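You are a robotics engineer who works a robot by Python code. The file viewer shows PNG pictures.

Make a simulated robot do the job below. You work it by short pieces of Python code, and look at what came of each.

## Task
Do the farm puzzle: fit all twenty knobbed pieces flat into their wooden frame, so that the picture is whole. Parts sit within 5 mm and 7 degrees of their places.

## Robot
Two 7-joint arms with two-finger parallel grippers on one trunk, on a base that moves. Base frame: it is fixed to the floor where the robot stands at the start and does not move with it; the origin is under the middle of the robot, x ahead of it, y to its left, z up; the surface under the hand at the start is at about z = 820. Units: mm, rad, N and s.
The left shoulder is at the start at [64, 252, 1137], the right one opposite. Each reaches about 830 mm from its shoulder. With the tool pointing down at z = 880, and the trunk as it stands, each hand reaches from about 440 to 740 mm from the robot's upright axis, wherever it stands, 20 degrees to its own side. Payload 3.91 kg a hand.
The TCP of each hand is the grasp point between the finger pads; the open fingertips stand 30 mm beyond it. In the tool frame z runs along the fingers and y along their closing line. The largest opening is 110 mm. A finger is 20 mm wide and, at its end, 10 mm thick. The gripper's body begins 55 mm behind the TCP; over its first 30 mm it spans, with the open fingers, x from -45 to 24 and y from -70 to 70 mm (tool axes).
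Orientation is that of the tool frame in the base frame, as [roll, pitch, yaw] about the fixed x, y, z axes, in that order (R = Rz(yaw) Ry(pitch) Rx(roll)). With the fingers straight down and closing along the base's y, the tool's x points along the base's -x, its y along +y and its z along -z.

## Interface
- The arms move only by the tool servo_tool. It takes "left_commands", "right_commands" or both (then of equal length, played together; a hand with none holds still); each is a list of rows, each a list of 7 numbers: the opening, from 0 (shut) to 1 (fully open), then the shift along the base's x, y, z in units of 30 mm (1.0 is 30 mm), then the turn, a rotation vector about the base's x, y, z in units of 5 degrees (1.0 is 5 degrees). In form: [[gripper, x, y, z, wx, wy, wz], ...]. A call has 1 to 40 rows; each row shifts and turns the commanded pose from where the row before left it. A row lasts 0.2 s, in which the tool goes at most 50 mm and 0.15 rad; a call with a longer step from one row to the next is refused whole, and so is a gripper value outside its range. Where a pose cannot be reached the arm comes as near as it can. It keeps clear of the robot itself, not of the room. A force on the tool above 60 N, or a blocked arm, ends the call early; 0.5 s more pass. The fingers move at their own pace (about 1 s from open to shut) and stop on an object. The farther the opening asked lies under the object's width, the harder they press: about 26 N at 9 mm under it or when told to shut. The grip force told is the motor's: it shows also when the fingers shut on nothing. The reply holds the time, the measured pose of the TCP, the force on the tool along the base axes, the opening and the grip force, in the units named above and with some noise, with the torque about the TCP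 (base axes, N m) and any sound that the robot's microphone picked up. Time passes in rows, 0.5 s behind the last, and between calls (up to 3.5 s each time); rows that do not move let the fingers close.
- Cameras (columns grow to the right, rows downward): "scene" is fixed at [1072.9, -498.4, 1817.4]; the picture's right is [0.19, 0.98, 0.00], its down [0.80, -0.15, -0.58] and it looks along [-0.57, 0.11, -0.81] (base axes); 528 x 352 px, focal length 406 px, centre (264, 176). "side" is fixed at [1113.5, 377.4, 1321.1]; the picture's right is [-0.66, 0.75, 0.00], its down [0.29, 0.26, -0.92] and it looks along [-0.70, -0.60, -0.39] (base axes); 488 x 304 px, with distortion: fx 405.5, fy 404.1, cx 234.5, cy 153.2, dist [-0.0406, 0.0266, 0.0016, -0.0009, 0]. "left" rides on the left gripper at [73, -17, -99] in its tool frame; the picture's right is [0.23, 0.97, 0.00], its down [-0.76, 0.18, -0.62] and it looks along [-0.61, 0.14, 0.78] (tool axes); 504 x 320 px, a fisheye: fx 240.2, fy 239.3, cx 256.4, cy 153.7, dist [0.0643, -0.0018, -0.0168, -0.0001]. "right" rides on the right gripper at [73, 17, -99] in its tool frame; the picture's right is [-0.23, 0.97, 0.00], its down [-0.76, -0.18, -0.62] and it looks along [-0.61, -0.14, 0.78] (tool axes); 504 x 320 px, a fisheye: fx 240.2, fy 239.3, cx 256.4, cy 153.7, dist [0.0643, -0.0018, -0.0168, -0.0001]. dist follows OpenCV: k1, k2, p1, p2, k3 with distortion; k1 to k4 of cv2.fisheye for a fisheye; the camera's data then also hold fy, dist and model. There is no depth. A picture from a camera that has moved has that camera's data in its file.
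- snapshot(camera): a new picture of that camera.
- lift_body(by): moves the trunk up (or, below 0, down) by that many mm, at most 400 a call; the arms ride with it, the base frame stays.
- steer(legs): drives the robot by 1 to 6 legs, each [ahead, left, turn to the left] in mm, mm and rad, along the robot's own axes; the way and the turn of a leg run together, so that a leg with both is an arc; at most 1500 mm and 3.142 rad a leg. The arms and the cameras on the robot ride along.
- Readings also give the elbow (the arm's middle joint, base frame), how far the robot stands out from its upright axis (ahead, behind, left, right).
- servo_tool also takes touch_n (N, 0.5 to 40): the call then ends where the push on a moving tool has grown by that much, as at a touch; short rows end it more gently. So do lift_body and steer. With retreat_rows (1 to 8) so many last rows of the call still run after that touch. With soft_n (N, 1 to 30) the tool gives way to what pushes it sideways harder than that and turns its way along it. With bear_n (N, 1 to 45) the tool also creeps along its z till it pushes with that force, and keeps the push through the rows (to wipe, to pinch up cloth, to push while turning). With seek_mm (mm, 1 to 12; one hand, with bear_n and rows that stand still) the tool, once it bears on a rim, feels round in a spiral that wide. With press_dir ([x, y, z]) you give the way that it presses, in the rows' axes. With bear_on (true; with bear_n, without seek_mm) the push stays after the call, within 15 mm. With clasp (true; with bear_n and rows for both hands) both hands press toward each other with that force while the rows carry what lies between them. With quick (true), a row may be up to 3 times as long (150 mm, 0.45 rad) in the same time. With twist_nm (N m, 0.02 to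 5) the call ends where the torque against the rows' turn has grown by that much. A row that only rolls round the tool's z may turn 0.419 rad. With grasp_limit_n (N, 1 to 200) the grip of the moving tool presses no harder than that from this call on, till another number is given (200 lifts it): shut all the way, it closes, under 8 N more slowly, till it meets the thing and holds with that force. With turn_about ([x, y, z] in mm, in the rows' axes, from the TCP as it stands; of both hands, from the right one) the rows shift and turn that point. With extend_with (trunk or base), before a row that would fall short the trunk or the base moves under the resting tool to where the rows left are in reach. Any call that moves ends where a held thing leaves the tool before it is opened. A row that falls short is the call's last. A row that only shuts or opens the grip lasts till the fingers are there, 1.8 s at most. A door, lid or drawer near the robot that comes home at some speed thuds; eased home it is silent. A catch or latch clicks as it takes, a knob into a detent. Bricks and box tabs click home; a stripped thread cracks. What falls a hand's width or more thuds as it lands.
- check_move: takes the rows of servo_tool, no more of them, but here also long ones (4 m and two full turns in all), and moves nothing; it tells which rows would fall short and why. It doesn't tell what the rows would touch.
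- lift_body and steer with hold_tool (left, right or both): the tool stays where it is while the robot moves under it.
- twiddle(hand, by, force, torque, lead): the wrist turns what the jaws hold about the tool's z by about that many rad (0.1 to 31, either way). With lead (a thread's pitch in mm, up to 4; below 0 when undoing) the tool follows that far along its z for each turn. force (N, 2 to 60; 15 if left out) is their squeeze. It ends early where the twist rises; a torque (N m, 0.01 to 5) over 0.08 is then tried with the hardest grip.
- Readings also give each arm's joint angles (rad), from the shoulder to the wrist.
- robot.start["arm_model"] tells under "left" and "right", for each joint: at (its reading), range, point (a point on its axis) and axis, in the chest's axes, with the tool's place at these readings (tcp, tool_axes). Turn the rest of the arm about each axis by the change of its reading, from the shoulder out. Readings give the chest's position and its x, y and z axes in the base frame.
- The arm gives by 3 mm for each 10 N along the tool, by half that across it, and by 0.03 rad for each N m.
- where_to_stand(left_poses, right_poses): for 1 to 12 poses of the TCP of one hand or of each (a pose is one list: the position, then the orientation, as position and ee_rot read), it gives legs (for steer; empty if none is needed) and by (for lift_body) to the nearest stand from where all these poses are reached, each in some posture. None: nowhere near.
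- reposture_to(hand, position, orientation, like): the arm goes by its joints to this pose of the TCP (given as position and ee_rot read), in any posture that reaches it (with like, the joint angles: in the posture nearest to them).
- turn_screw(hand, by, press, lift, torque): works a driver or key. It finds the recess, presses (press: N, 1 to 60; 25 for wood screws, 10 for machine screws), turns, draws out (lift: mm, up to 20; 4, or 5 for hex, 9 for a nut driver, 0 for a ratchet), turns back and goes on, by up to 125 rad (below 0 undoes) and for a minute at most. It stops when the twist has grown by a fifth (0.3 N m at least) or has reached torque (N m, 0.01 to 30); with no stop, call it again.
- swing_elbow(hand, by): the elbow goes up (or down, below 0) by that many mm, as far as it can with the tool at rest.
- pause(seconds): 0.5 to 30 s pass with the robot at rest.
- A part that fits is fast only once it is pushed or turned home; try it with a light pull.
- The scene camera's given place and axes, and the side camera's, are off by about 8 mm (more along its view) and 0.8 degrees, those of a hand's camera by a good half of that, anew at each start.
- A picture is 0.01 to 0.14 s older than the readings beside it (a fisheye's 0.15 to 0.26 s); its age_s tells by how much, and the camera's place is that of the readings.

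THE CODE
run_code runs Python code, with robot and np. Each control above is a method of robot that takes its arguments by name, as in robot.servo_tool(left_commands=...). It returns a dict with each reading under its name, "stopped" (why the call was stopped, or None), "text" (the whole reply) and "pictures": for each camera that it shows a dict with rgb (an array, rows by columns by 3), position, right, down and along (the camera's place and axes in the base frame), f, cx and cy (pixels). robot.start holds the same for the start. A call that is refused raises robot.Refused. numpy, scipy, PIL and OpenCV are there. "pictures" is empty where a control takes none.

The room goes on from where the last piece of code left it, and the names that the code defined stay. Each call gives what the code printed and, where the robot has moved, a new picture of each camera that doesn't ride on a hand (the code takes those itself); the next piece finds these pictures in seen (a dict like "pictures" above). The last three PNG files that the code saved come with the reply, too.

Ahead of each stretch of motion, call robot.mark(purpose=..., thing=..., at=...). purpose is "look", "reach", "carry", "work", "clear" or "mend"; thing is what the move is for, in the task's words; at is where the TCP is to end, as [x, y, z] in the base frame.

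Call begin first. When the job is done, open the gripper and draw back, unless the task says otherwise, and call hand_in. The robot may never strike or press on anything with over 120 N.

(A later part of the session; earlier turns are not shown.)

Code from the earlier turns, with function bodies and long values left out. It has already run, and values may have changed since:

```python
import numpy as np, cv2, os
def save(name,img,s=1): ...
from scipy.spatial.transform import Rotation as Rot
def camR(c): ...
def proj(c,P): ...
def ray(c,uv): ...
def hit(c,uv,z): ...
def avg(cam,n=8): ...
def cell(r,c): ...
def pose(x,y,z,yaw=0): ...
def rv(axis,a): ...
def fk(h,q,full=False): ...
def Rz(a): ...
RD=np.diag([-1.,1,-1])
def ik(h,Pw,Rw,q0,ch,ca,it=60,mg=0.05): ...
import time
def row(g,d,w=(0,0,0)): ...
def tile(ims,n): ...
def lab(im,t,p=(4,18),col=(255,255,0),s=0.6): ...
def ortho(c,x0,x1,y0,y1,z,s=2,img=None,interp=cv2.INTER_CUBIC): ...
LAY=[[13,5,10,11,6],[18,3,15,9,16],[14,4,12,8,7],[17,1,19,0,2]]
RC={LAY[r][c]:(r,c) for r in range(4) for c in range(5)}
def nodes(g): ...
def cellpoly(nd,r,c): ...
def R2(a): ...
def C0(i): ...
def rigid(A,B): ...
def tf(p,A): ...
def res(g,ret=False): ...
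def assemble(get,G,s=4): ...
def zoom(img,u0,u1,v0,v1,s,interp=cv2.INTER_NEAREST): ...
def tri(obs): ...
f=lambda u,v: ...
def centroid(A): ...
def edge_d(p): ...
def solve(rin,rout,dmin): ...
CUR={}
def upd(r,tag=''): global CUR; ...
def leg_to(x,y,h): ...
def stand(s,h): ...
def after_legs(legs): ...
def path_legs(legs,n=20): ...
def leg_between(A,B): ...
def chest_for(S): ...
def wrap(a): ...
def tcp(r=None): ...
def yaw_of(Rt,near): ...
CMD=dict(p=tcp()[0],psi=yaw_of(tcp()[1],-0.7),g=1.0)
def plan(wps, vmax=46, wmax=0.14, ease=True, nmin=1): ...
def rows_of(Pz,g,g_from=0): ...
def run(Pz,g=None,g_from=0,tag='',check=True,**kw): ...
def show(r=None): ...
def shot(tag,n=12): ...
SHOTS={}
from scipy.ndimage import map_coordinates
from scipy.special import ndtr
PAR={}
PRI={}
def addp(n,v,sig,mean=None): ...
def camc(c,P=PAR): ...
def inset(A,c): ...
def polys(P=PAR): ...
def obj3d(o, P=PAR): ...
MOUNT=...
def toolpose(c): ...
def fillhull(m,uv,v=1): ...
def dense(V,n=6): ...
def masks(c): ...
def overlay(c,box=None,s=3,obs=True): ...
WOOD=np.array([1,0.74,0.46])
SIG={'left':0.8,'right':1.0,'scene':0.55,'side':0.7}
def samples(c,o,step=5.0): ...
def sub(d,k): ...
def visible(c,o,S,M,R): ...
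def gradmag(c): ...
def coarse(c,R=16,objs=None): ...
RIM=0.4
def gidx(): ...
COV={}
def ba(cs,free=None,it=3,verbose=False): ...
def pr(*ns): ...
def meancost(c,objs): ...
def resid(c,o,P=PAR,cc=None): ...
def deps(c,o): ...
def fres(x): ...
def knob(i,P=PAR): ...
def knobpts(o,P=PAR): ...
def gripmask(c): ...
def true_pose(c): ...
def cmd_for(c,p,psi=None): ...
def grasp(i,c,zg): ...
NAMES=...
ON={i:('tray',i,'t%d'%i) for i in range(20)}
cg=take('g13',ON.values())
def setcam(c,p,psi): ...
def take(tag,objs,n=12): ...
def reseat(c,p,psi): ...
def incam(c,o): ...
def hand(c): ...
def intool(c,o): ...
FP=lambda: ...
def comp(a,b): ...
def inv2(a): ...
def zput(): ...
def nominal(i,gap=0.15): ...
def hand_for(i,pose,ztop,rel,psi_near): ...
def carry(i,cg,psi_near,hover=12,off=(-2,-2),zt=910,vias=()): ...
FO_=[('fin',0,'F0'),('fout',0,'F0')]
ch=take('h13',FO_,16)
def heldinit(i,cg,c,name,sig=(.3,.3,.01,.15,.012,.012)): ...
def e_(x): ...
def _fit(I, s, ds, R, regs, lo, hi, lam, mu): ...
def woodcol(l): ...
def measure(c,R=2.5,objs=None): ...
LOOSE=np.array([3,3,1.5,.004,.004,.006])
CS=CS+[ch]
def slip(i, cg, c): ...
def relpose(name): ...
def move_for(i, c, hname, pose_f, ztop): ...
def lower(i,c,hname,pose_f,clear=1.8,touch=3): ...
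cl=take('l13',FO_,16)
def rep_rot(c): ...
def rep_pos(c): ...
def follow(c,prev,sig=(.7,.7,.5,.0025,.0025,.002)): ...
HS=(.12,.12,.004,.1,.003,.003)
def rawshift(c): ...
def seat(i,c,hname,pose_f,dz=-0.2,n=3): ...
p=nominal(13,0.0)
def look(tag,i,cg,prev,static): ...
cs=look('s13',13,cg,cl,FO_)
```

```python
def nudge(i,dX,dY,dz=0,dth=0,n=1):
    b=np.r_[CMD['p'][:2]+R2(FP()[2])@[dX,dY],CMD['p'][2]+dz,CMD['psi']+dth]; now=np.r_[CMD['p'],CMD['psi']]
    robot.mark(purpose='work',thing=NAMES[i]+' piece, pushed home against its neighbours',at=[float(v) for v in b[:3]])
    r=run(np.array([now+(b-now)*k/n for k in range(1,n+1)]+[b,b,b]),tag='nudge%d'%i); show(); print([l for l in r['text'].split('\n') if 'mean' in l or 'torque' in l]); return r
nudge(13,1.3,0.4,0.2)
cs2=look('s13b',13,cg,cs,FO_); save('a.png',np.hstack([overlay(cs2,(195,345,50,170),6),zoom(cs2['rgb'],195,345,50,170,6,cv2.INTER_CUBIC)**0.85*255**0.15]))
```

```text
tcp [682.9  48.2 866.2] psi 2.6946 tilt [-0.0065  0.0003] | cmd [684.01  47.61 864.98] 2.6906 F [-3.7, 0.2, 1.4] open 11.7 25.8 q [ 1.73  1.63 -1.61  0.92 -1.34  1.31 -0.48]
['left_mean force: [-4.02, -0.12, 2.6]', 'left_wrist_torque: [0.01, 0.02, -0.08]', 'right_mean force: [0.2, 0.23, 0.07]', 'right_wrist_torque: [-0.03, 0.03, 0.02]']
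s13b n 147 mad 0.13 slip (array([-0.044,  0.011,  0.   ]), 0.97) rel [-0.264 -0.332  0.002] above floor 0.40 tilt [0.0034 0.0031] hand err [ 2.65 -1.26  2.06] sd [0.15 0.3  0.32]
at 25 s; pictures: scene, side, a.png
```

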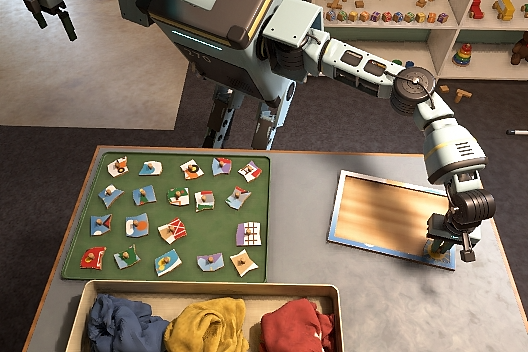

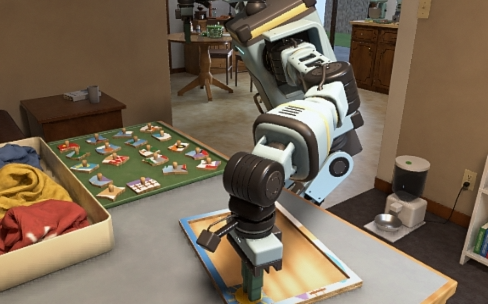

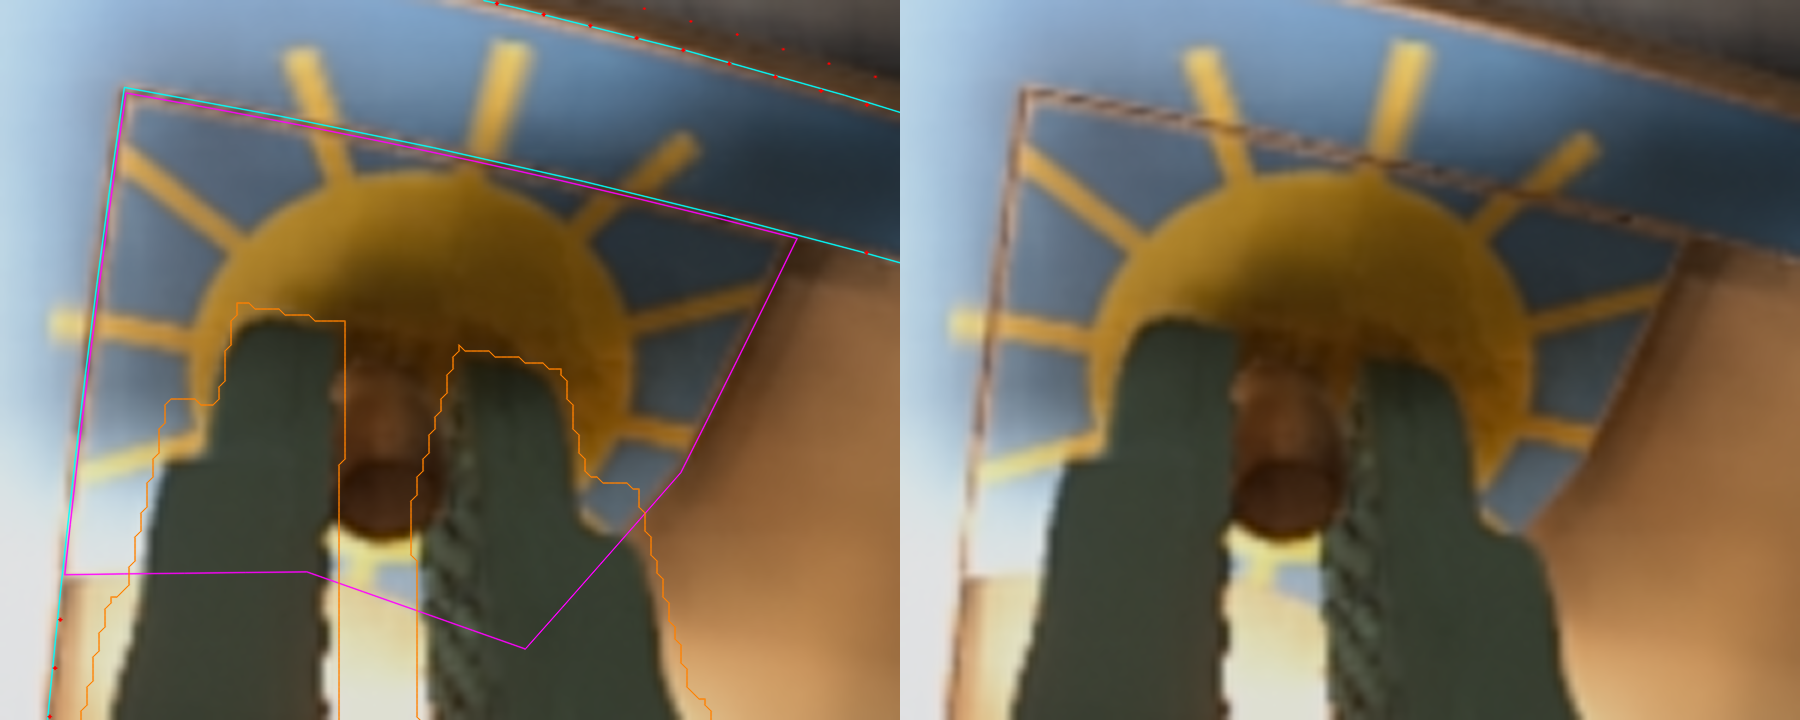

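```python
def release(i,up=36):
    now=np.r_[CMD['p'],CMD['psi']]; g=27/110; top=now+[0,0,up,0]
    CMD['g']=g; Pz=plan([top],vmax=22); rows=[row(g,(0,0,0))]+rows_of(Pz,g)
    robot.mark(purpose='clear',thing=NAMES[i]+' piece, let go',at=[float(v) for v in top[:3]])
    r=upd(robot.servo_tool(left_commands=rows),'release%d'%i); CMD.update(p=top[:3].copy())
    if r['stopped']: print('STOPPED',r['text'])
    show()
_o3=obj3d
def obj3d(o,P=PAR):
    if o[0]=='put':
        p=comp(P['F0'],P[o[2]]); return np.c_[tf(p,polys(P)[o[1]]),np.full(8,P['fz'][0]-P['fz'][1]+P['th'][0])],np.array([0,0,-P['th'][0]])
    return _o3(o,P)
def deps(c,o):
    k=o[0]; return ['m_'+c['name'],'b_'+c['name'],'e_'+c['tag'],o[2]]+{'tray':['G','ins','th','ztray'],'put':['G','ins','th','fz','F0'],'held':['G','ins','th'],'fin':['fdim','fz'],'fout':['fdim','fz']}[k]
PUT={}
def inpoly(pts,A): 
    A=A.astype(np.float32); return np.array([cv2.pointPolygonTest(A,(float(x),float(y)),True) for x,y in pts])
def freefilt(c,o,S):
    # keep only edges with open floor in front of them
    if o[0] in('fout','held'): return np.ones(len(S['E']),bool)
    ok=np.ones(len(S['E']),bool); cc=camc(c); fl=PAR['fz'][0]-PAR['fz'][1]
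    pts=[S['P'][:,:2]+S['n3'][:,:2]*2.0]
    far=S['uv']+S['n']*(np.maximum(S['ws'],0)+2.5)[:,None]
    for a in(-.5,.5): pts.append(hit(cc,far+a*S['t']*S['ln'][:,None],PAR['fz'][0])[:,:2])
    for q in pts:
        for o2 in c['objs']:
            if o2!=o and o2[0]=='put': ok&=inpoly(q,obj3d(o2)[0][:,:2])<0
        if o[0]=='put': ok&=inpoly(q,obj3d(FO_[0])[0][:,:2])>0
    return ok
addp('p13',relpose('s13b'),[.3,.3,.005]); PUT[13]=('put',13,'p13')
release(13)
cr=take('r13',FO_+list(PUT.values()),16); cr['filt']=freefilt; follow(cr,cs2)
for R in (3,2,1.5): measure(cr,R); ba([cr],['e_r13','p13'],verbose=True)
print(PAR['p13']-nominal(13,0),COV['p13'],hand(cr)[0]-cr['cmd'][:3])
save('a.png',overlay(cr,(170,504,0,240),4.5))
```

```text
tcp [685.1  48.1 901.8] psi 2.6946 tilt [-0.0047 -0.0006] | cmd [684.01  47.61 900.98] 2.6906 F [0.1, -0.2, 0.7] open 26.5 0.0 q [ 1.77  1.66 -1.51  0.95 -1.43  1.42 -0.46]
r13 116 mad 0.09 mean -0.04 | 
r13 126 mad 0.07 mean -0.00 | 
r13 126 mad 0.06 mean -0.00 | 
[-0.56939091 -0.56252244  0.00340162] [0.17956204 0.15890562 0.00428059] [ 3.28858877 -1.71179971  0.07502846]
at 27 s; pictures: scene, side, a.png
```

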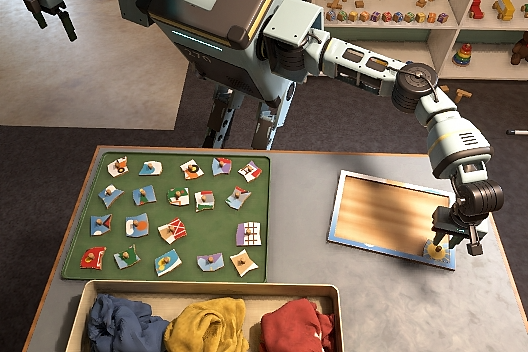

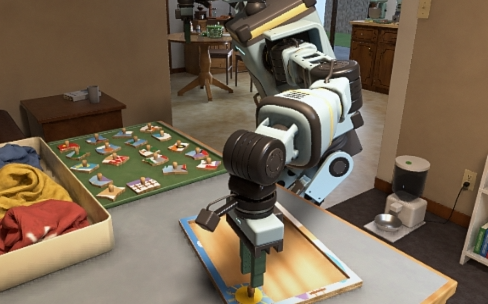

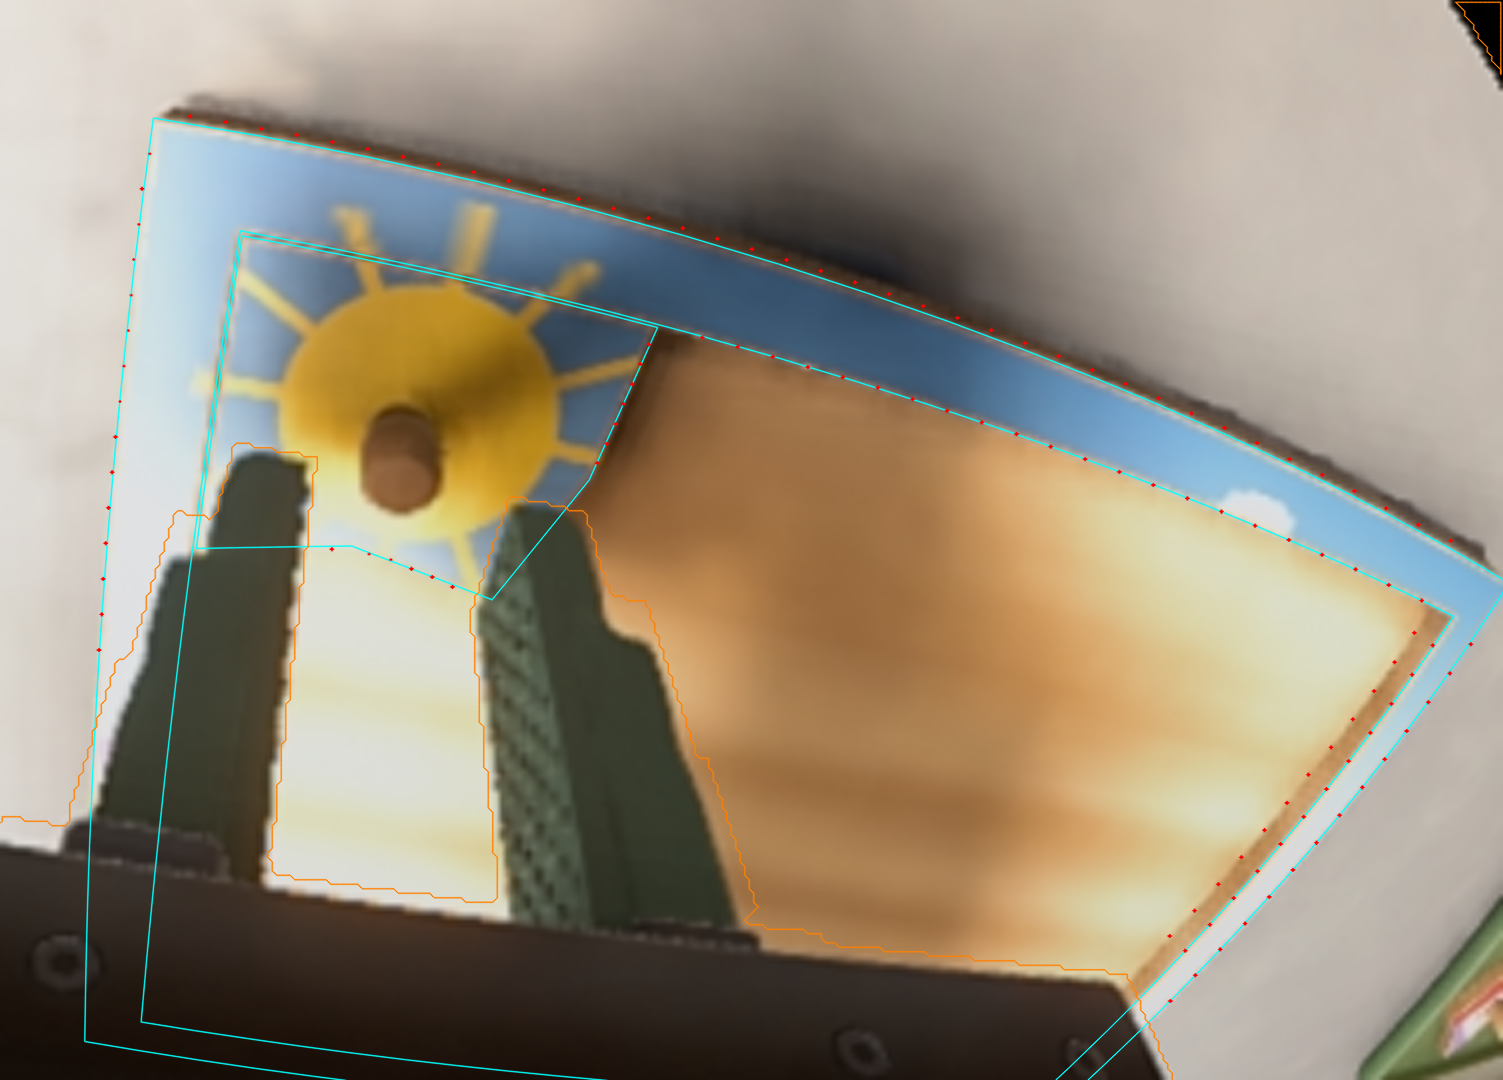

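```python
def shoulder():
    x,y,h=CUR['robot x, y, heading']; return np.array([x,y])+R2(h)@np.array([64,252])
def route(a,b,rmin=330):
    # xy way points that keep clear of the shoulder
    s=shoulder(); u=np.linspace(0,1,50); P=a[:2]+(b[:2]-a[:2])*u[:,None]; d=np.linalg.norm(P-s,axis=1); k=int(np.argmin(d))
    if d[k]>=rmin or u[k]<0.15 or u[k]>0.85: return [(*P[25],u[25])]
    return [(*(s+(P[k]-s)/d[k]*rmin),u[k])]
HERR={'tray':np.zeros(3),'frame':np.array([3.8,-1.3,1.0])}
def goto_piece(i,psi,zh=900):
    k=tf(PAR['t%d'%i],knob(i)); a=np.r_[CMD['p'],CMD['psi']]; tgt=np.r_[k-HERR['tray'][:2],zh-HERR['tray'][2],psi]; d=tgt-a; L=np.linalg.norm(d[:2]); v=route(a,tgt)[0]
    last=np.array(v[:2])-tgt[:2]; last/=np.linalg.norm(last)
    Pz=plan([np.r_[v[:2],925,a[3]+d[3]*v[2]],np.r_[tgt[:2]+last*25,zh+15,a[3]+d[3]*.98],tgt])
    robot.mark(purpose='reach',thing=NAMES[i]+' piece',at=[float(x) for x in tgt[:3]]); print(len(Pz),'rows to',tgt.round(2))
    run(Pz,g=36/110,tag='hover%d'%i); show()
def seetray(tag,i,prev=None,held=False):
    objs=[o if not(held and o[1]==i) else ('tray',i,'g%d'%i) for o in ON.values()]; c=take(tag,objs,12); n='e_'+tag
    if prev is None:
        PAR[n]=np.r_[HERR['tray'],rep_rot(c)[:2],0]; PRI[n]=(PAR[n].copy(),LOOSE.copy()); coarse(c,9); ba([c],[n],it=4)
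    else: follow(c,prev)
    fr=[n]+(['g%d'%i] if held else [])
    for R in (3.5,2): measure(c,R); ba([c],fr+([o[2] for o in c['ob']] if False else []))
    r=np.concatenate([resid(c,o) for o in c['ob']]); ri=resid(c,objs[[o[1] for o in objs].index(i)])
    print(tag,'n',len(r),'mad %.2f'%np.median(np.abs(r)),'own n',len(ri),'mad %.2f'%np.median(np.abs(ri)),'hand err',(hand(c)[0]-c['cmd'][:3]).round(2),PAR[n][3:].round(4)); CS.append(c); return c
goto_piece(5,1.1)
cp=seetray('pre5',5); save('a.png',overlay(cp))
```

```text
22 rows to [ 342.68 -815.44  900.      1.1 ]
tcp [ 343.8 -813.2  898.5] psi 1.1036 tilt [0.001  0.0006] | cmd [ 342.68 -815.44  900.  ] 1.1000 F [-0.7, 0.8, -0.5] open 35.5 0.1 q [ 1.92 -0.14 -1.49  0.86 -1.73  1.57 -0.33]
pre5 n 240 mad 0.26 own n 39 mad 0.18 hand err [ 5.32 -4.84  0.59] [ 0.0076 -0.0022  0.0014]
at 32 s; pictures: scene, side, a.png
```

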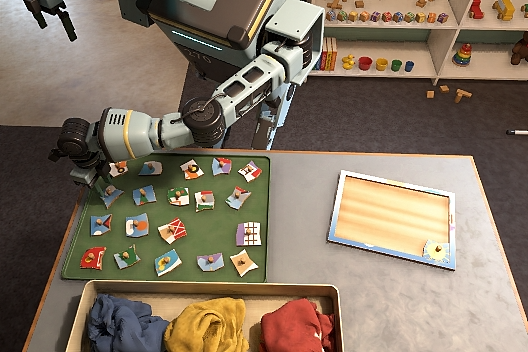

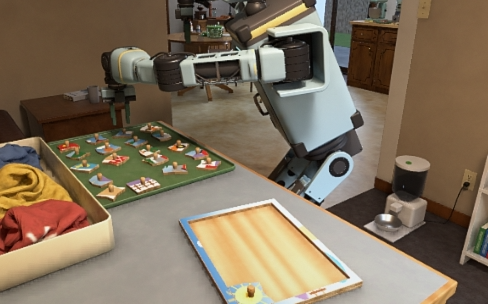

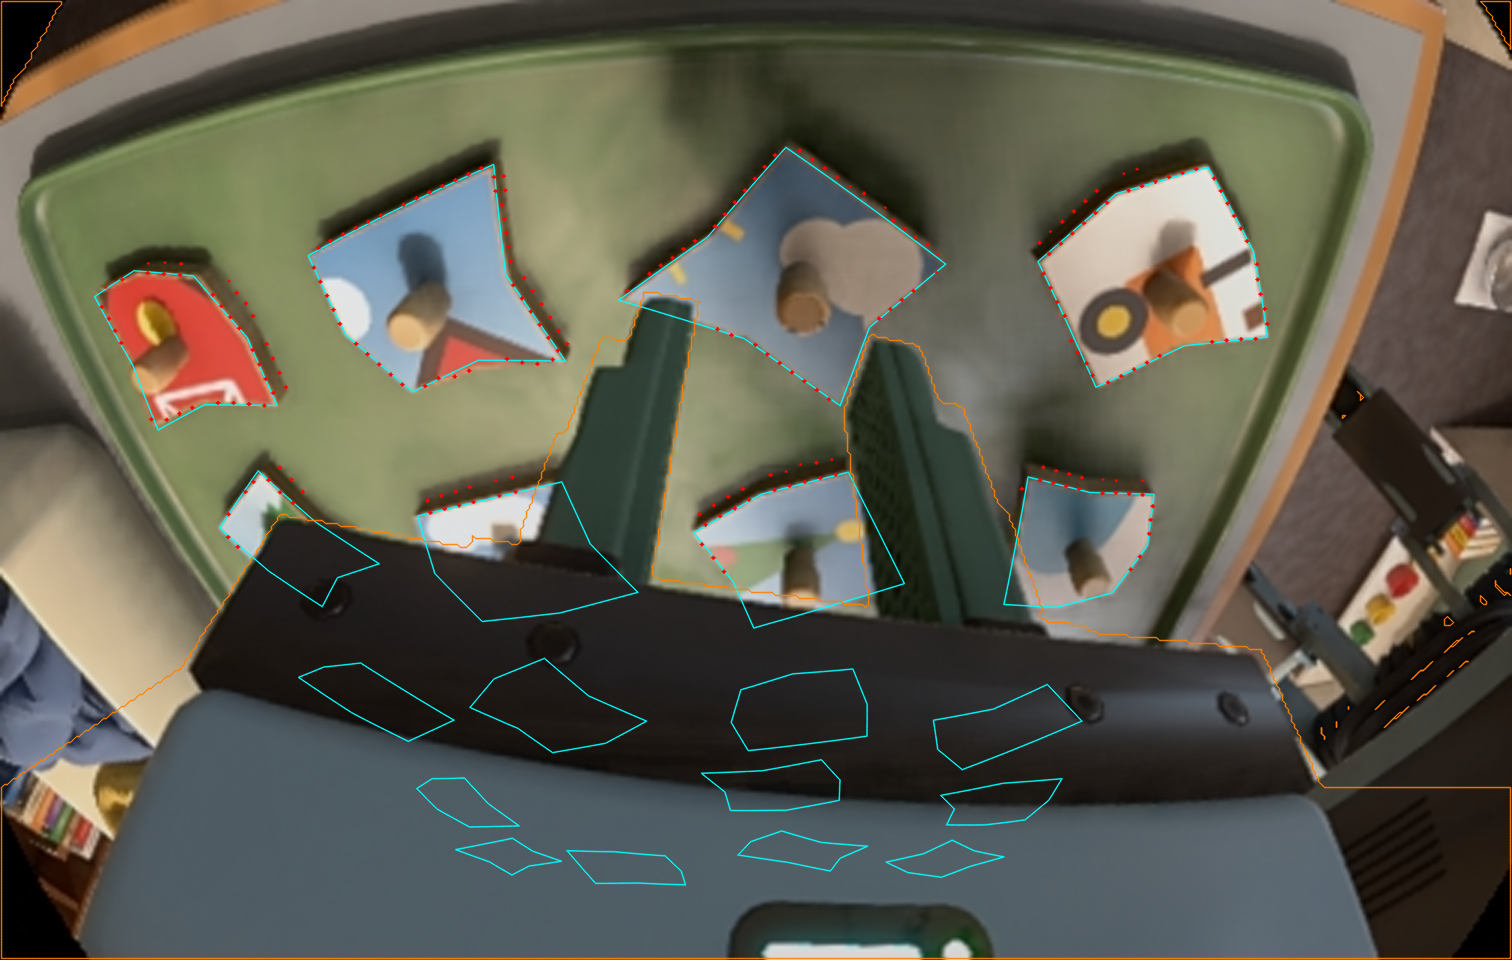

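```python
KCAM=incam(cg,('tray',13,'g13')).mean(0); print(KCAM)
for c_ in (cl,cr): PRI['e_'+c_['tag']]=(PAR['e_'+c_['tag']].copy(),LOOSE*2)
ch['ob'].pop(ch['objs'][-1],None); CS+= [cl,cr]
def refit(new=(),it=2,R=2):
    ba(CS,None,it=it)
    for c_ in new: measure(c_,R,[o for o in c_['objs'] if o[0]!='held'])
    ba(CS,None,it=1)
    s=PAR['ins'][0]; print('slack W %.2f H %.2f'%(PAR['fdim'][0]-PAR['G'][0]+10*s,PAR['fdim'][1]-PAR['G'][1]+8*s),'fdim',PAR['fdim'].round(2),'fz',PAR['fz'].round(2),'ztray %.2f th %.2f ins %.2f'%(PAR['ztray'][0],PAR['th'][0],s),'G',PAR['G'][:2].round(2),'mount',(PAR['m_left'][:3]@MOUNT['left'][1]).round(2),[ (c_['tag'],round(float(np.median(np.abs(np.concatenate([resid(c_,o) for o in c_['ob']])))),2)) for c_ in new])
t=time.time(); refit([cp]); print(time.time()-t)
for c_ in CS:
    if 'cmd' in c_: print(c_['tag'],(hand(c_)[0]-c_['cmd'][:3]).round(2),PAR['e_'+c_['tag']][3:].round(4))
def grasp(i,c):
    cc=camc(c); k=obj3d(('tray',i,'t%d'%i))[0].mean(0); d=k-(cc['position']+KCAM@camR(cc)); tgt=c['cmd']+np.r_[d,0]; print('correction',d.round(2))
    assert -45<d[2]<-28 and np.abs(d[:2]).max()<12
    via=tgt.copy(); via[2]+=17
    Pz=plan([via,tgt],vmax=20); rows=rows_of(Pz,26/110)+[row(26/110,(0,0,0)),row(0,(0,0,0))]
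    robot.mark(purpose='reach',thing=NAMES[i]+' piece, by its knob',at=[float(x) for x in tgt[:3]])
    r=upd(robot.servo_tool(left_commands=rows),'grasp%d'%i); CMD.update(p=tgt[:3].copy(),psi=float(tgt[3]),g=0.0)
    if r['stopped']: print('STOPPED',r['text'])
    show(); addp('g%d'%i,PAR['t%d'%i],[2,2,.05]); cg=seetray('g%d'%i,i,c,True); PRI['e_g%d'%i]=(PAR['e_g%d'%i].copy(),LOOSE*2); ON.pop(i)
    print('moved',(PAR['g%d'%i]-PAR['t%d'%i]).round(3),'sd',COV['g%d'%i].round(3),'knob off',((incam(cg,('tray',i,'g%d'%i)).mean(0)-KCAM)@MOUNT['left'][1]).round(2)); return cg
GP={13:cg}
GP[5]=grasp(5,cp); save('a.png',overlay(GP[5]))
```

```text
[  1.21842494 -23.48513005 150.78457525]
slack W 3.23 H 3.62 fdim [300.   212.86  15.87  15.14] fz [833.26   7.51  13.16] ztray 830.07 th 7.81 ins 0.23 G [299.07 211.07] mount [-1.42 -0.42 -0.59] [('pre5', 0.14)]
5.100647687911987
pre13 [ 0.53  0.58 -0.3 ] [0.0001 0.0012 0.0003]
g13 [ 0.32 -0.69  0.06] [-0.0006 -0.0009  0.0003]
h13 [ 5.3  -0.91  1.03] [ 0.0006  0.0018 -0.0055]
pre5 [ 4.02 -3.34  0.72] [ 0.0035 -0.0021  0.0008]
l13 [ 3.91 -1.89  2.56] [ 0.0065  0.0014 -0.0021]
r13 [ 2.9  -1.86 -0.28] [ 0.0067 -0.0004 -0.0004]
correction [ -5.54   2.03 -37.63]
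tcp [ 337.1 -812.2  863.1] psi 1.1036 tilt [0.0019 0.0024] | cmd [ 337.14 -813.41  862.37] 1.1000 F [-0.3, -0.5, -0.7] open 11.7 26.5 q [ 1.86 -0.14 -1.52  0.86 -1.76  1.51 -0.32]
g5 n 172 mad 0.32 own n 30 mad 0.18 hand err [ 2.87 -3.9   0.46] [-0.0009  0.0044 -0.0052]
moved [-1.986e+00  7.470e-01  1.000e-03] sd [0.085 0.096 0.003] knob off [-1.    1.22 -0.26]
at 33 s; pictures: scene, side, a.png
```

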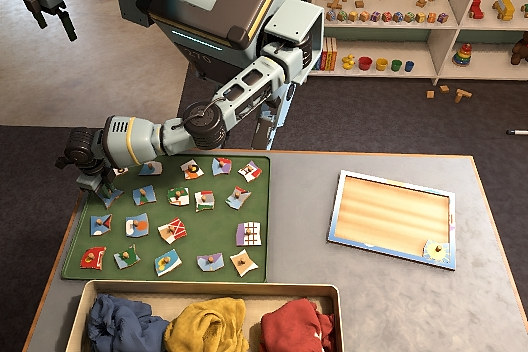

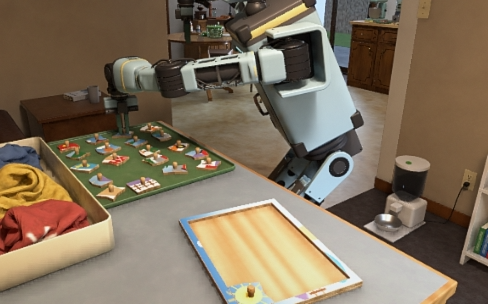

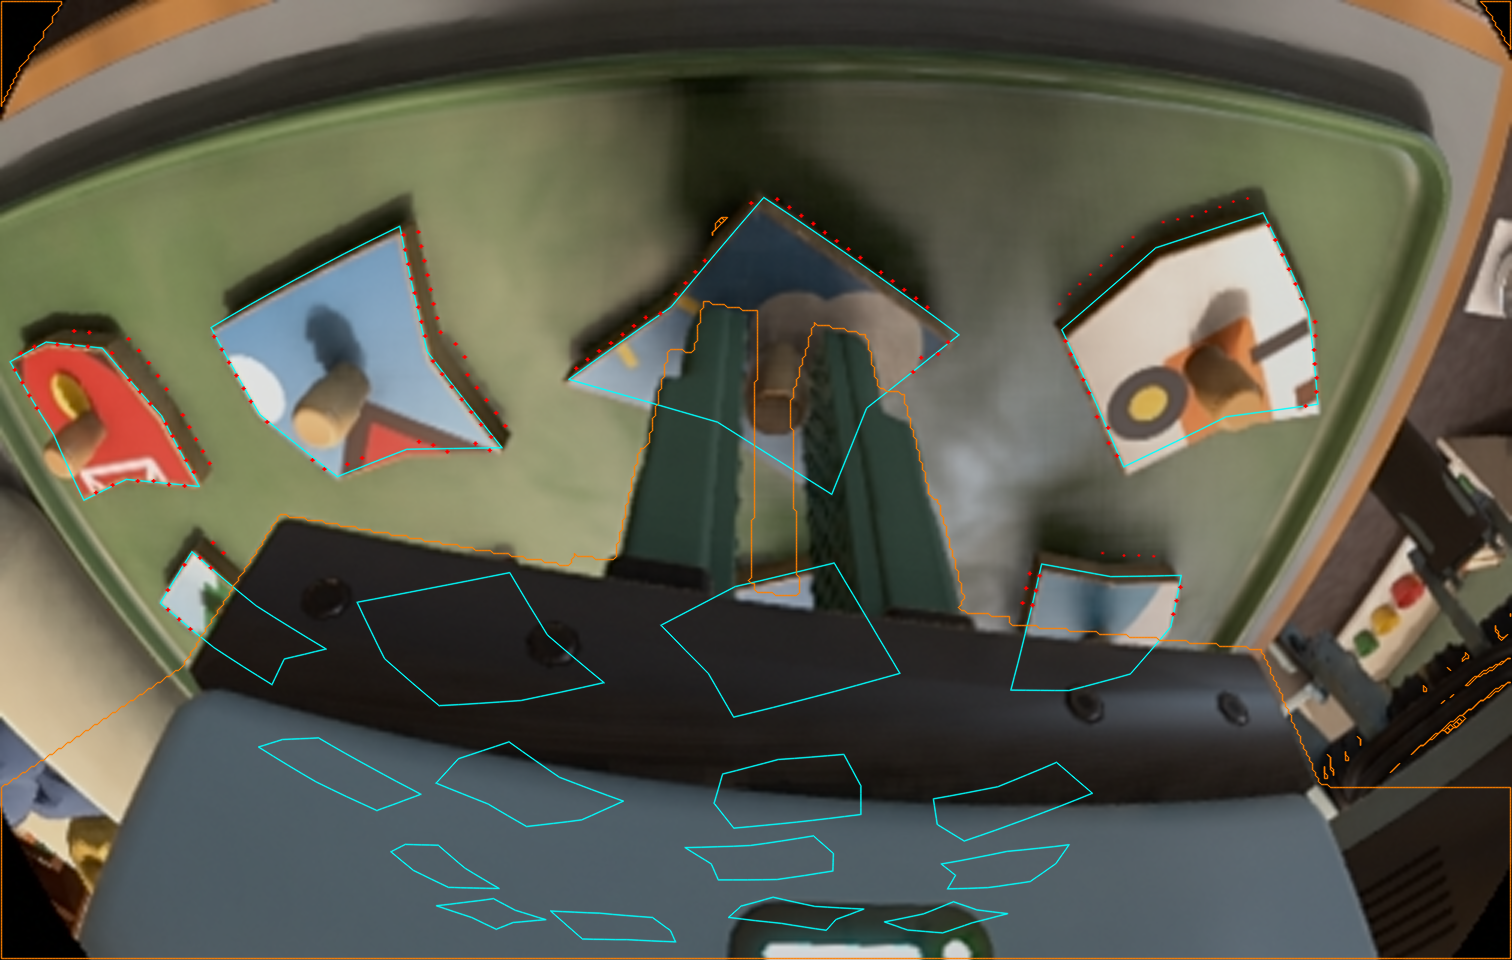

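```python
_measure=measure
def seams(c,o,R):
    M=masks(c); sg=SIG['left']; img=np.asarray(c['rgb'],np.float32); S=samples(c,o)
    if S is None: return None
    S['ws']=np.zeros(len(S['E'])); S=sub(S,visible(c,o,S,M,3.0))
    if len(S['E'])<2: return None
    gap=np.full(len(S['E']),99.)
    for o2 in c['objs']:
        if o2!=o and o2[0]=='put' and abs(RC[o2[1]][0]-RC[o[1]][0])+abs(RC[o2[1]][1]-RC[o[1]][1])==1: gap=np.minimum(gap,-inpoly(S['P'][:,:2],obj3d(o2)[0][:,:2]))
    gw=inpoly(S['P'][:,:2],obj3d(FO_[0])[0][:,:2]); wall=gw<gap; gap=np.minimum(gap,gw); ds=np.arange(-R,R+.01,.25); out=[]
    for j in np.where(gap<1.6)[0]:
        g=max(gap[j],0.1); hw=(g/2+RIM)*S['sc'][j]; mg=2.6; s=np.arange(-hw-R-mg,hw+R+mg,.5); a=np.linspace(-.42,.42,5)*S['ln'][j]; c0=g/2*S['sc'][j]
        p=S['uv'][j]+(s+c0)[:,None,None]*S['n'][j]+a[None,:,None]*S['t'][j]
        I=cv2.remap(img,p[...,0].astype(np.float32),p[...,1].astype(np.float32),cv2.INTER_CUBIC,borderMode=cv2.BORDER_REPLICATE).mean(1); lvl=np.clip(I.max(1).mean(),60,240); Ph=lambda x:ndtr(x/sg)
        r=_fit(I,s,ds,R,lambda x:[(1-Ph(x+hw),None),(Ph(x-hw),None),(Ph(x+hw)-Ph(x-hw),None)],-hw-mg,hw+mg,[0]*6+[.05]*3,[0]*6+list(WOOD*lvl*.75))
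        if r: out.append((j,r[0],(0.8 if wall[j] else 0.6)/r[1]))
    if not out: return None
    j,d,w=np.array(out).T; j=j.astype(int)
    return dict(E=S['E'][j],U=S['U'][j],m=S['uv'][j]+S['n'][j]*d[:,None],n=S['n'][j],w=w,f=np.zeros(len(j)))
def measure(c,R=2.5,objs=None):
    _measure(c,R,objs)
    for o in objs or c['objs']:
        if o in c['ob']: d=c['ob'][o]; d['w']=np.where(d['f']==1,0.5,1)*d['w']
        if o[0]=='put':
            s=seams(c,o,R)
            if s is not None: c['ob'][o]={k:np.concatenate([c['ob'][o][k],s[k]]) for k in s} if o in c['ob'] else s
def align(c,objs,free,Rc=5,own=None):
    # whole-picture shift search, then refinement
    M=masks(c); gx,gy=gradmag(c); h,w=gx.shape[:2]; n='e_'+c['tag']; SS=[]
    for o in objs:
        if o==own: continue
        S=samples(c,o,3)
        if S is None: continue
        ok=visible(c,o,S,M,3)
        if c.get('filt'): ok&=c['filt'](c,o,S)
        if ok.any(): SS.append(sub(S,ok))
    Pw=np.vstack([S['P'] for S in SS]); nn=np.vstack([S['n'] for S in SS]); cc=camc(c); best=(-1,0)
    for dx in np.arange(-Rc,Rc+.01,.5):
        for dy in np.arange(-Rc,Rc+.01,.5):
            p=proj(cc,Pw-[dx,dy,0]); u=np.round(p[:,0]).astype(int).clip(0,w-1); v=np.round(p[:,1]).astype(int).clip(0,h-1)
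            sc=np.minimum(np.linalg.norm(gx[v,u]*nn[:,:1]+gy[v,u]*nn[:,1:],axis=1),.25).mean()
            if sc>best[0]: best=(sc,(dx,dy))
    PAR[n][:2]+=best[1]
    if own is not None: PAR[own[2]][:2]+=0
    return best[1]
def seetray(tag,i,prev=None,held=False,c=None):
    objs=[o if not(held and o[1]==i) else ('tray',i,'g%d'%i) for o in ON.values()] if c is None else c['objs']; c=c or take(tag,objs,12); n='e_'+tag; own=objs[[o[1] for o in objs].index(i)]
    if prev is None: PAR[n]=np.r_[HERR['tray'],rep_rot(c)[:2],0]; PRI[n]=(PAR[n].copy(),LOOSE*1.5)
    else: follow(c,prev,(1.2,1.2,.8,.004,.004,.003))
    sh=align(c,objs,None,9 if prev is None else 3,own if held else None); rest=[o for o in objs if not(held and o==own)]
    c['ob']={}
    for R in (2.5,2): measure(c,R,rest); ba([c],[n])
    if held:
        cc=camc(c); k=cc['position']+KCAM@camR(cc); p=PAR['t%d'%i].copy(); ty=(Rz(c['cmd'][3])@RD)[:2,1]; p[:2]+=ty*(ty@(k[:2]-tf(p,knob(i)))); PAR[own[2]]=p
        coarse(c,2,[own]); ba([c],[own[2]])
    for R in (2,1.5): measure(c,R); ba([c],[n,own[2]] if held else [n])
    r=np.concatenate([resid(c,o) for o in c['ob']]); ri=resid(c,own)
    print(tag,'shift',sh,'n',len(r),'mad %.2f'%np.median(np.abs(r)),'own n',len(ri),'mad %.2f'%np.median(np.abs(ri)),'hand err',(hand(c)[0]-c['cmd'][:3]).round(2),PAR[n][3:].round(4))
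    if not any(c is x for x in CS): CS.append(c)
    return c
seetray('g5',5,cp,True,GP[5]); PRI['e_g5']=(PAR['e_g5'].copy(),LOOSE*2)
for c_ in (SHOTS['pre13'],GP[13],cp): measure(c_,1.5)
refit([GP[5]],R=1.5); i=5; print('moved',(PAR['g%d'%i]-PAR['t%d'%i]).round(3),'sd',COV['g%d'%i].round(3),'knob off',((incam(GP[5],('tray',i,'g%d'%i)).mean(0)-KCAM)@MOUNT['left'][1]).round(2))
save('a.png',overlay(GP[5]))
```

```text
g5 shift (np.float64(-1.0), np.float64(-2.5)) n 224 mad 0.19 own n 41 mad 0.24 hand err [ 2.99 -5.44 -0.62] [0.0043 0.     0.0007]
slack W 3.21 H 3.71 fdim [300.01 212.86  15.87  15.14] fz [833.18   7.51  13.17] ztray 830.04 th 7.89 ins 0.20 G [298.79 210.75] mount [-1.43 -0.41 -0.6 ] [('g5', 0.15)]
moved [ 0.032  0.024 -0.002] sd [0.95  0.91  0.003] knob off [-2.36 -0.05 -1.3 ]
at 33 s; pictures: a.png
```

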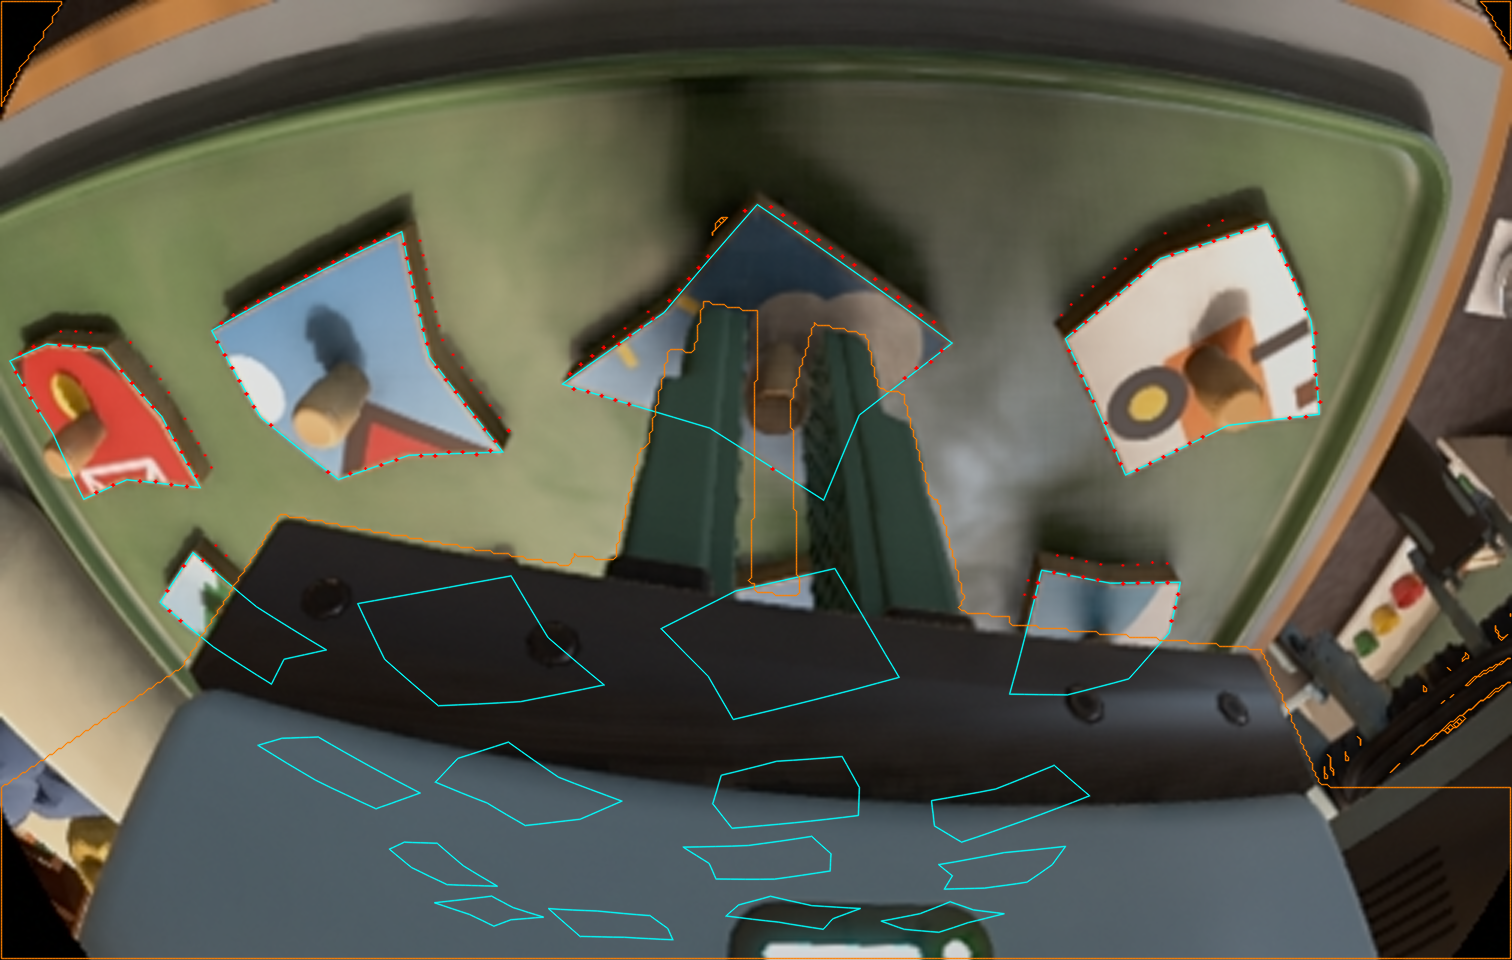

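```python
def carry(i,cg,psi_near,hover=9,off=(-1.5,-1.5),zt=908,rmin=330):
    rel=intool(cg,('tray',i,'g%d'%i)); p=nominal(i,0.25); p[:2]+=off; tgt=hand_for(i,comp(FP(),p),zput()+PAR['th'][0]+hover,rel,psi_near); tgt[:3]-=HERR['frame']; tgt[3]+=HERR.get('yaw',0.002)
    a=np.r_[CMD['p'],CMD['psi']]; d=tgt-a; v=route(a,tgt,rmin)[0]; V=np.array(v[:2]); u0=(V-a[:2])/np.linalg.norm(V-a[:2]); u1=(V-tgt[:2])/np.linalg.norm(V-tgt[:2])
    wps=[a+[0,0,13,0],np.r_[a[:2]+u0*12,a[2]+36,a[3]+d[3]*.02],np.r_[V,zt+6,a[3]+d[3]*v[2]],np.r_[tgt[:2]+u1*20,zt,a[3]+d[3]*.98],np.r_[tgt[:2]+u1*.3,tgt[2]+14,tgt[3]],tgt]
    Pz=plan(wps); Pz=np.vstack([Pz[:-1],(Pz[-2]*.3+Pz[-1]*.7),Pz[-1]]); robot.mark(purpose='carry',thing=NAMES[i]+' piece to its place in the frame',at=[float(x) for x in tgt[:3]])
    print(len(Pz),'rows to',tgt.round(2)); run(Pz,tag='carry%d'%i); show()
def static(): return FO_+list(PUT.values())
def look(tag,i,prev=None,c=None):
    cg=GP[i] if i is not None else None; S=static(); c=c or take(tag,S,16); c['filt']=freefilt; n='e_'+tag; c['ob']={}
    if prev is None:
        w=np.r_[rep_rot(c)[:2],-0.002]+[0.003,0.001,0]; PAR[n]=np.r_[HERR['frame']+np.cross(w,c['position']-c['cmd'][:3]),w]; PRI[n]=(PAR[n].copy(),np.array([3,3,1.2,.004,.004,.005]))
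    else: follow(c,prev,(1.2,1.2,.7,.003,.003,.003))
    def hi():
        if i is not None: c['objs']=S+[heldinit(i,cg,c,tag,HS)]
    hi(); sh=align(c,S,None,7 if prev is None else 2.5)
    for R in (3,2,1.5,1.5): hi(); measure(c,R,S); ba([c],[n])
    hi(); r=np.concatenate([resid(c,o) for o in c['ob']])
    print(tag,'shift',np.array(sh),'n',len(r),'mad %.2f'%np.median(np.abs(r)),'hand err',(hand(c)[0]-c['cmd'][:3]).round(2),PAR[n][3:].round(4),'sd',COV[n][:3].round(2))
    if i is not None:
        print('   slip',slip(i,cg,c),'rel',(relpose(tag)-nominal(i,0)).round(3),'above floor %.2f'%(PAR[tag][3]-zput()),'tilt',PAR[tag][4:].round(4)); print('   gaps',gaptxt(i,relpose(tag)))
    return c
def gaps(i,pose):
    # clearance along each side (top,right,bottom,left) to wall or placed neighbour, frame axes
    A=tf(pose,polys()[i]); r,c_=RC[i]; W,Hh=PAR['fdim'][:2]; out={}
    for s,(nm,dr,dc) in enumerate((('T',-1,0),('R',0,1),('B',1,0),('L',0,-1))):
        P3=A[[2*s,2*s+1,(2*s+2)%8]]; rr,cc_=r+dr,c_+dc
        if not(0<=rr<4 and 0<=cc_<5): g=[Hh/2-P3[:,0],P3[:,1]+W/2,P3[:,0]+Hh/2,W/2-P3[:,1]][s]; out[nm]=g[[0,1,1,2]]; continue
        j=LAY[rr][cc_]
        if j not in PUT: continue
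        s2=(s+2)%4; B=tf(PAR[PUT[j][2]],polys()[j])[[(2*s2+2)%8,2*s2+1,2*s2]]; g=[]
        for k in (0,1):
            d=P3[k+1]-P3[k]; nn=np.array([-d[1],d[0]])/np.linalg.norm(d); g+=[(B[k]-P3[k])@nn,(B[k+1]-P3[k+1])@nn]
        out[nm]=np.array(g)
    return out
def gaptxt(i,pose): return {k:v.round(2).tolist() for k,v in gaps(i,pose).items()}
def view(c,i,s=7,half=(95,80)):
    u,v=262,112; box=(u-half[0],u+half[0],max(0,v-half[1]),v+half[1]); save('a.png',overlay(c)); save('b.png',overlay(c,box,s))
carry(5,GP[5],3.1); hv=look('h5',5); view(hv,5)
```

```text
23 rows to [658.73  -6.92 881.18   3.1 ]
tcp [659.   -6.5 882.4] psi 3.1006 tilt [0.0023 0.0065] | cmd [658.73  -6.92 881.18] 3.1021 F [0.4, 0.0, -0.2] open 11.7 25.9 q [ 1.72  1.74 -1.54  1.27 -1.44  1.32  0.19]
h5 shift [-1.   2.5] n 165 mad 0.13 hand err [ 2.57 -1.39  4.3 ] [ 0.0133 -0.0028 -0.0061] sd [0.28 0.14 0.19]
   slip (array([-0.608, -0.204, -0.003]), 0.97) rel [-2.842 -2.08  -0.004] above floor 20.18 tilt [ 0.0151 -0.0066]
   gaps {'T': [2.75, 2.85, 2.85, 2.96], 'L': [1.97, 2.19, 1.71, 1.94]}
at 38 s; pictures: scene, side, a.png, b.png
```

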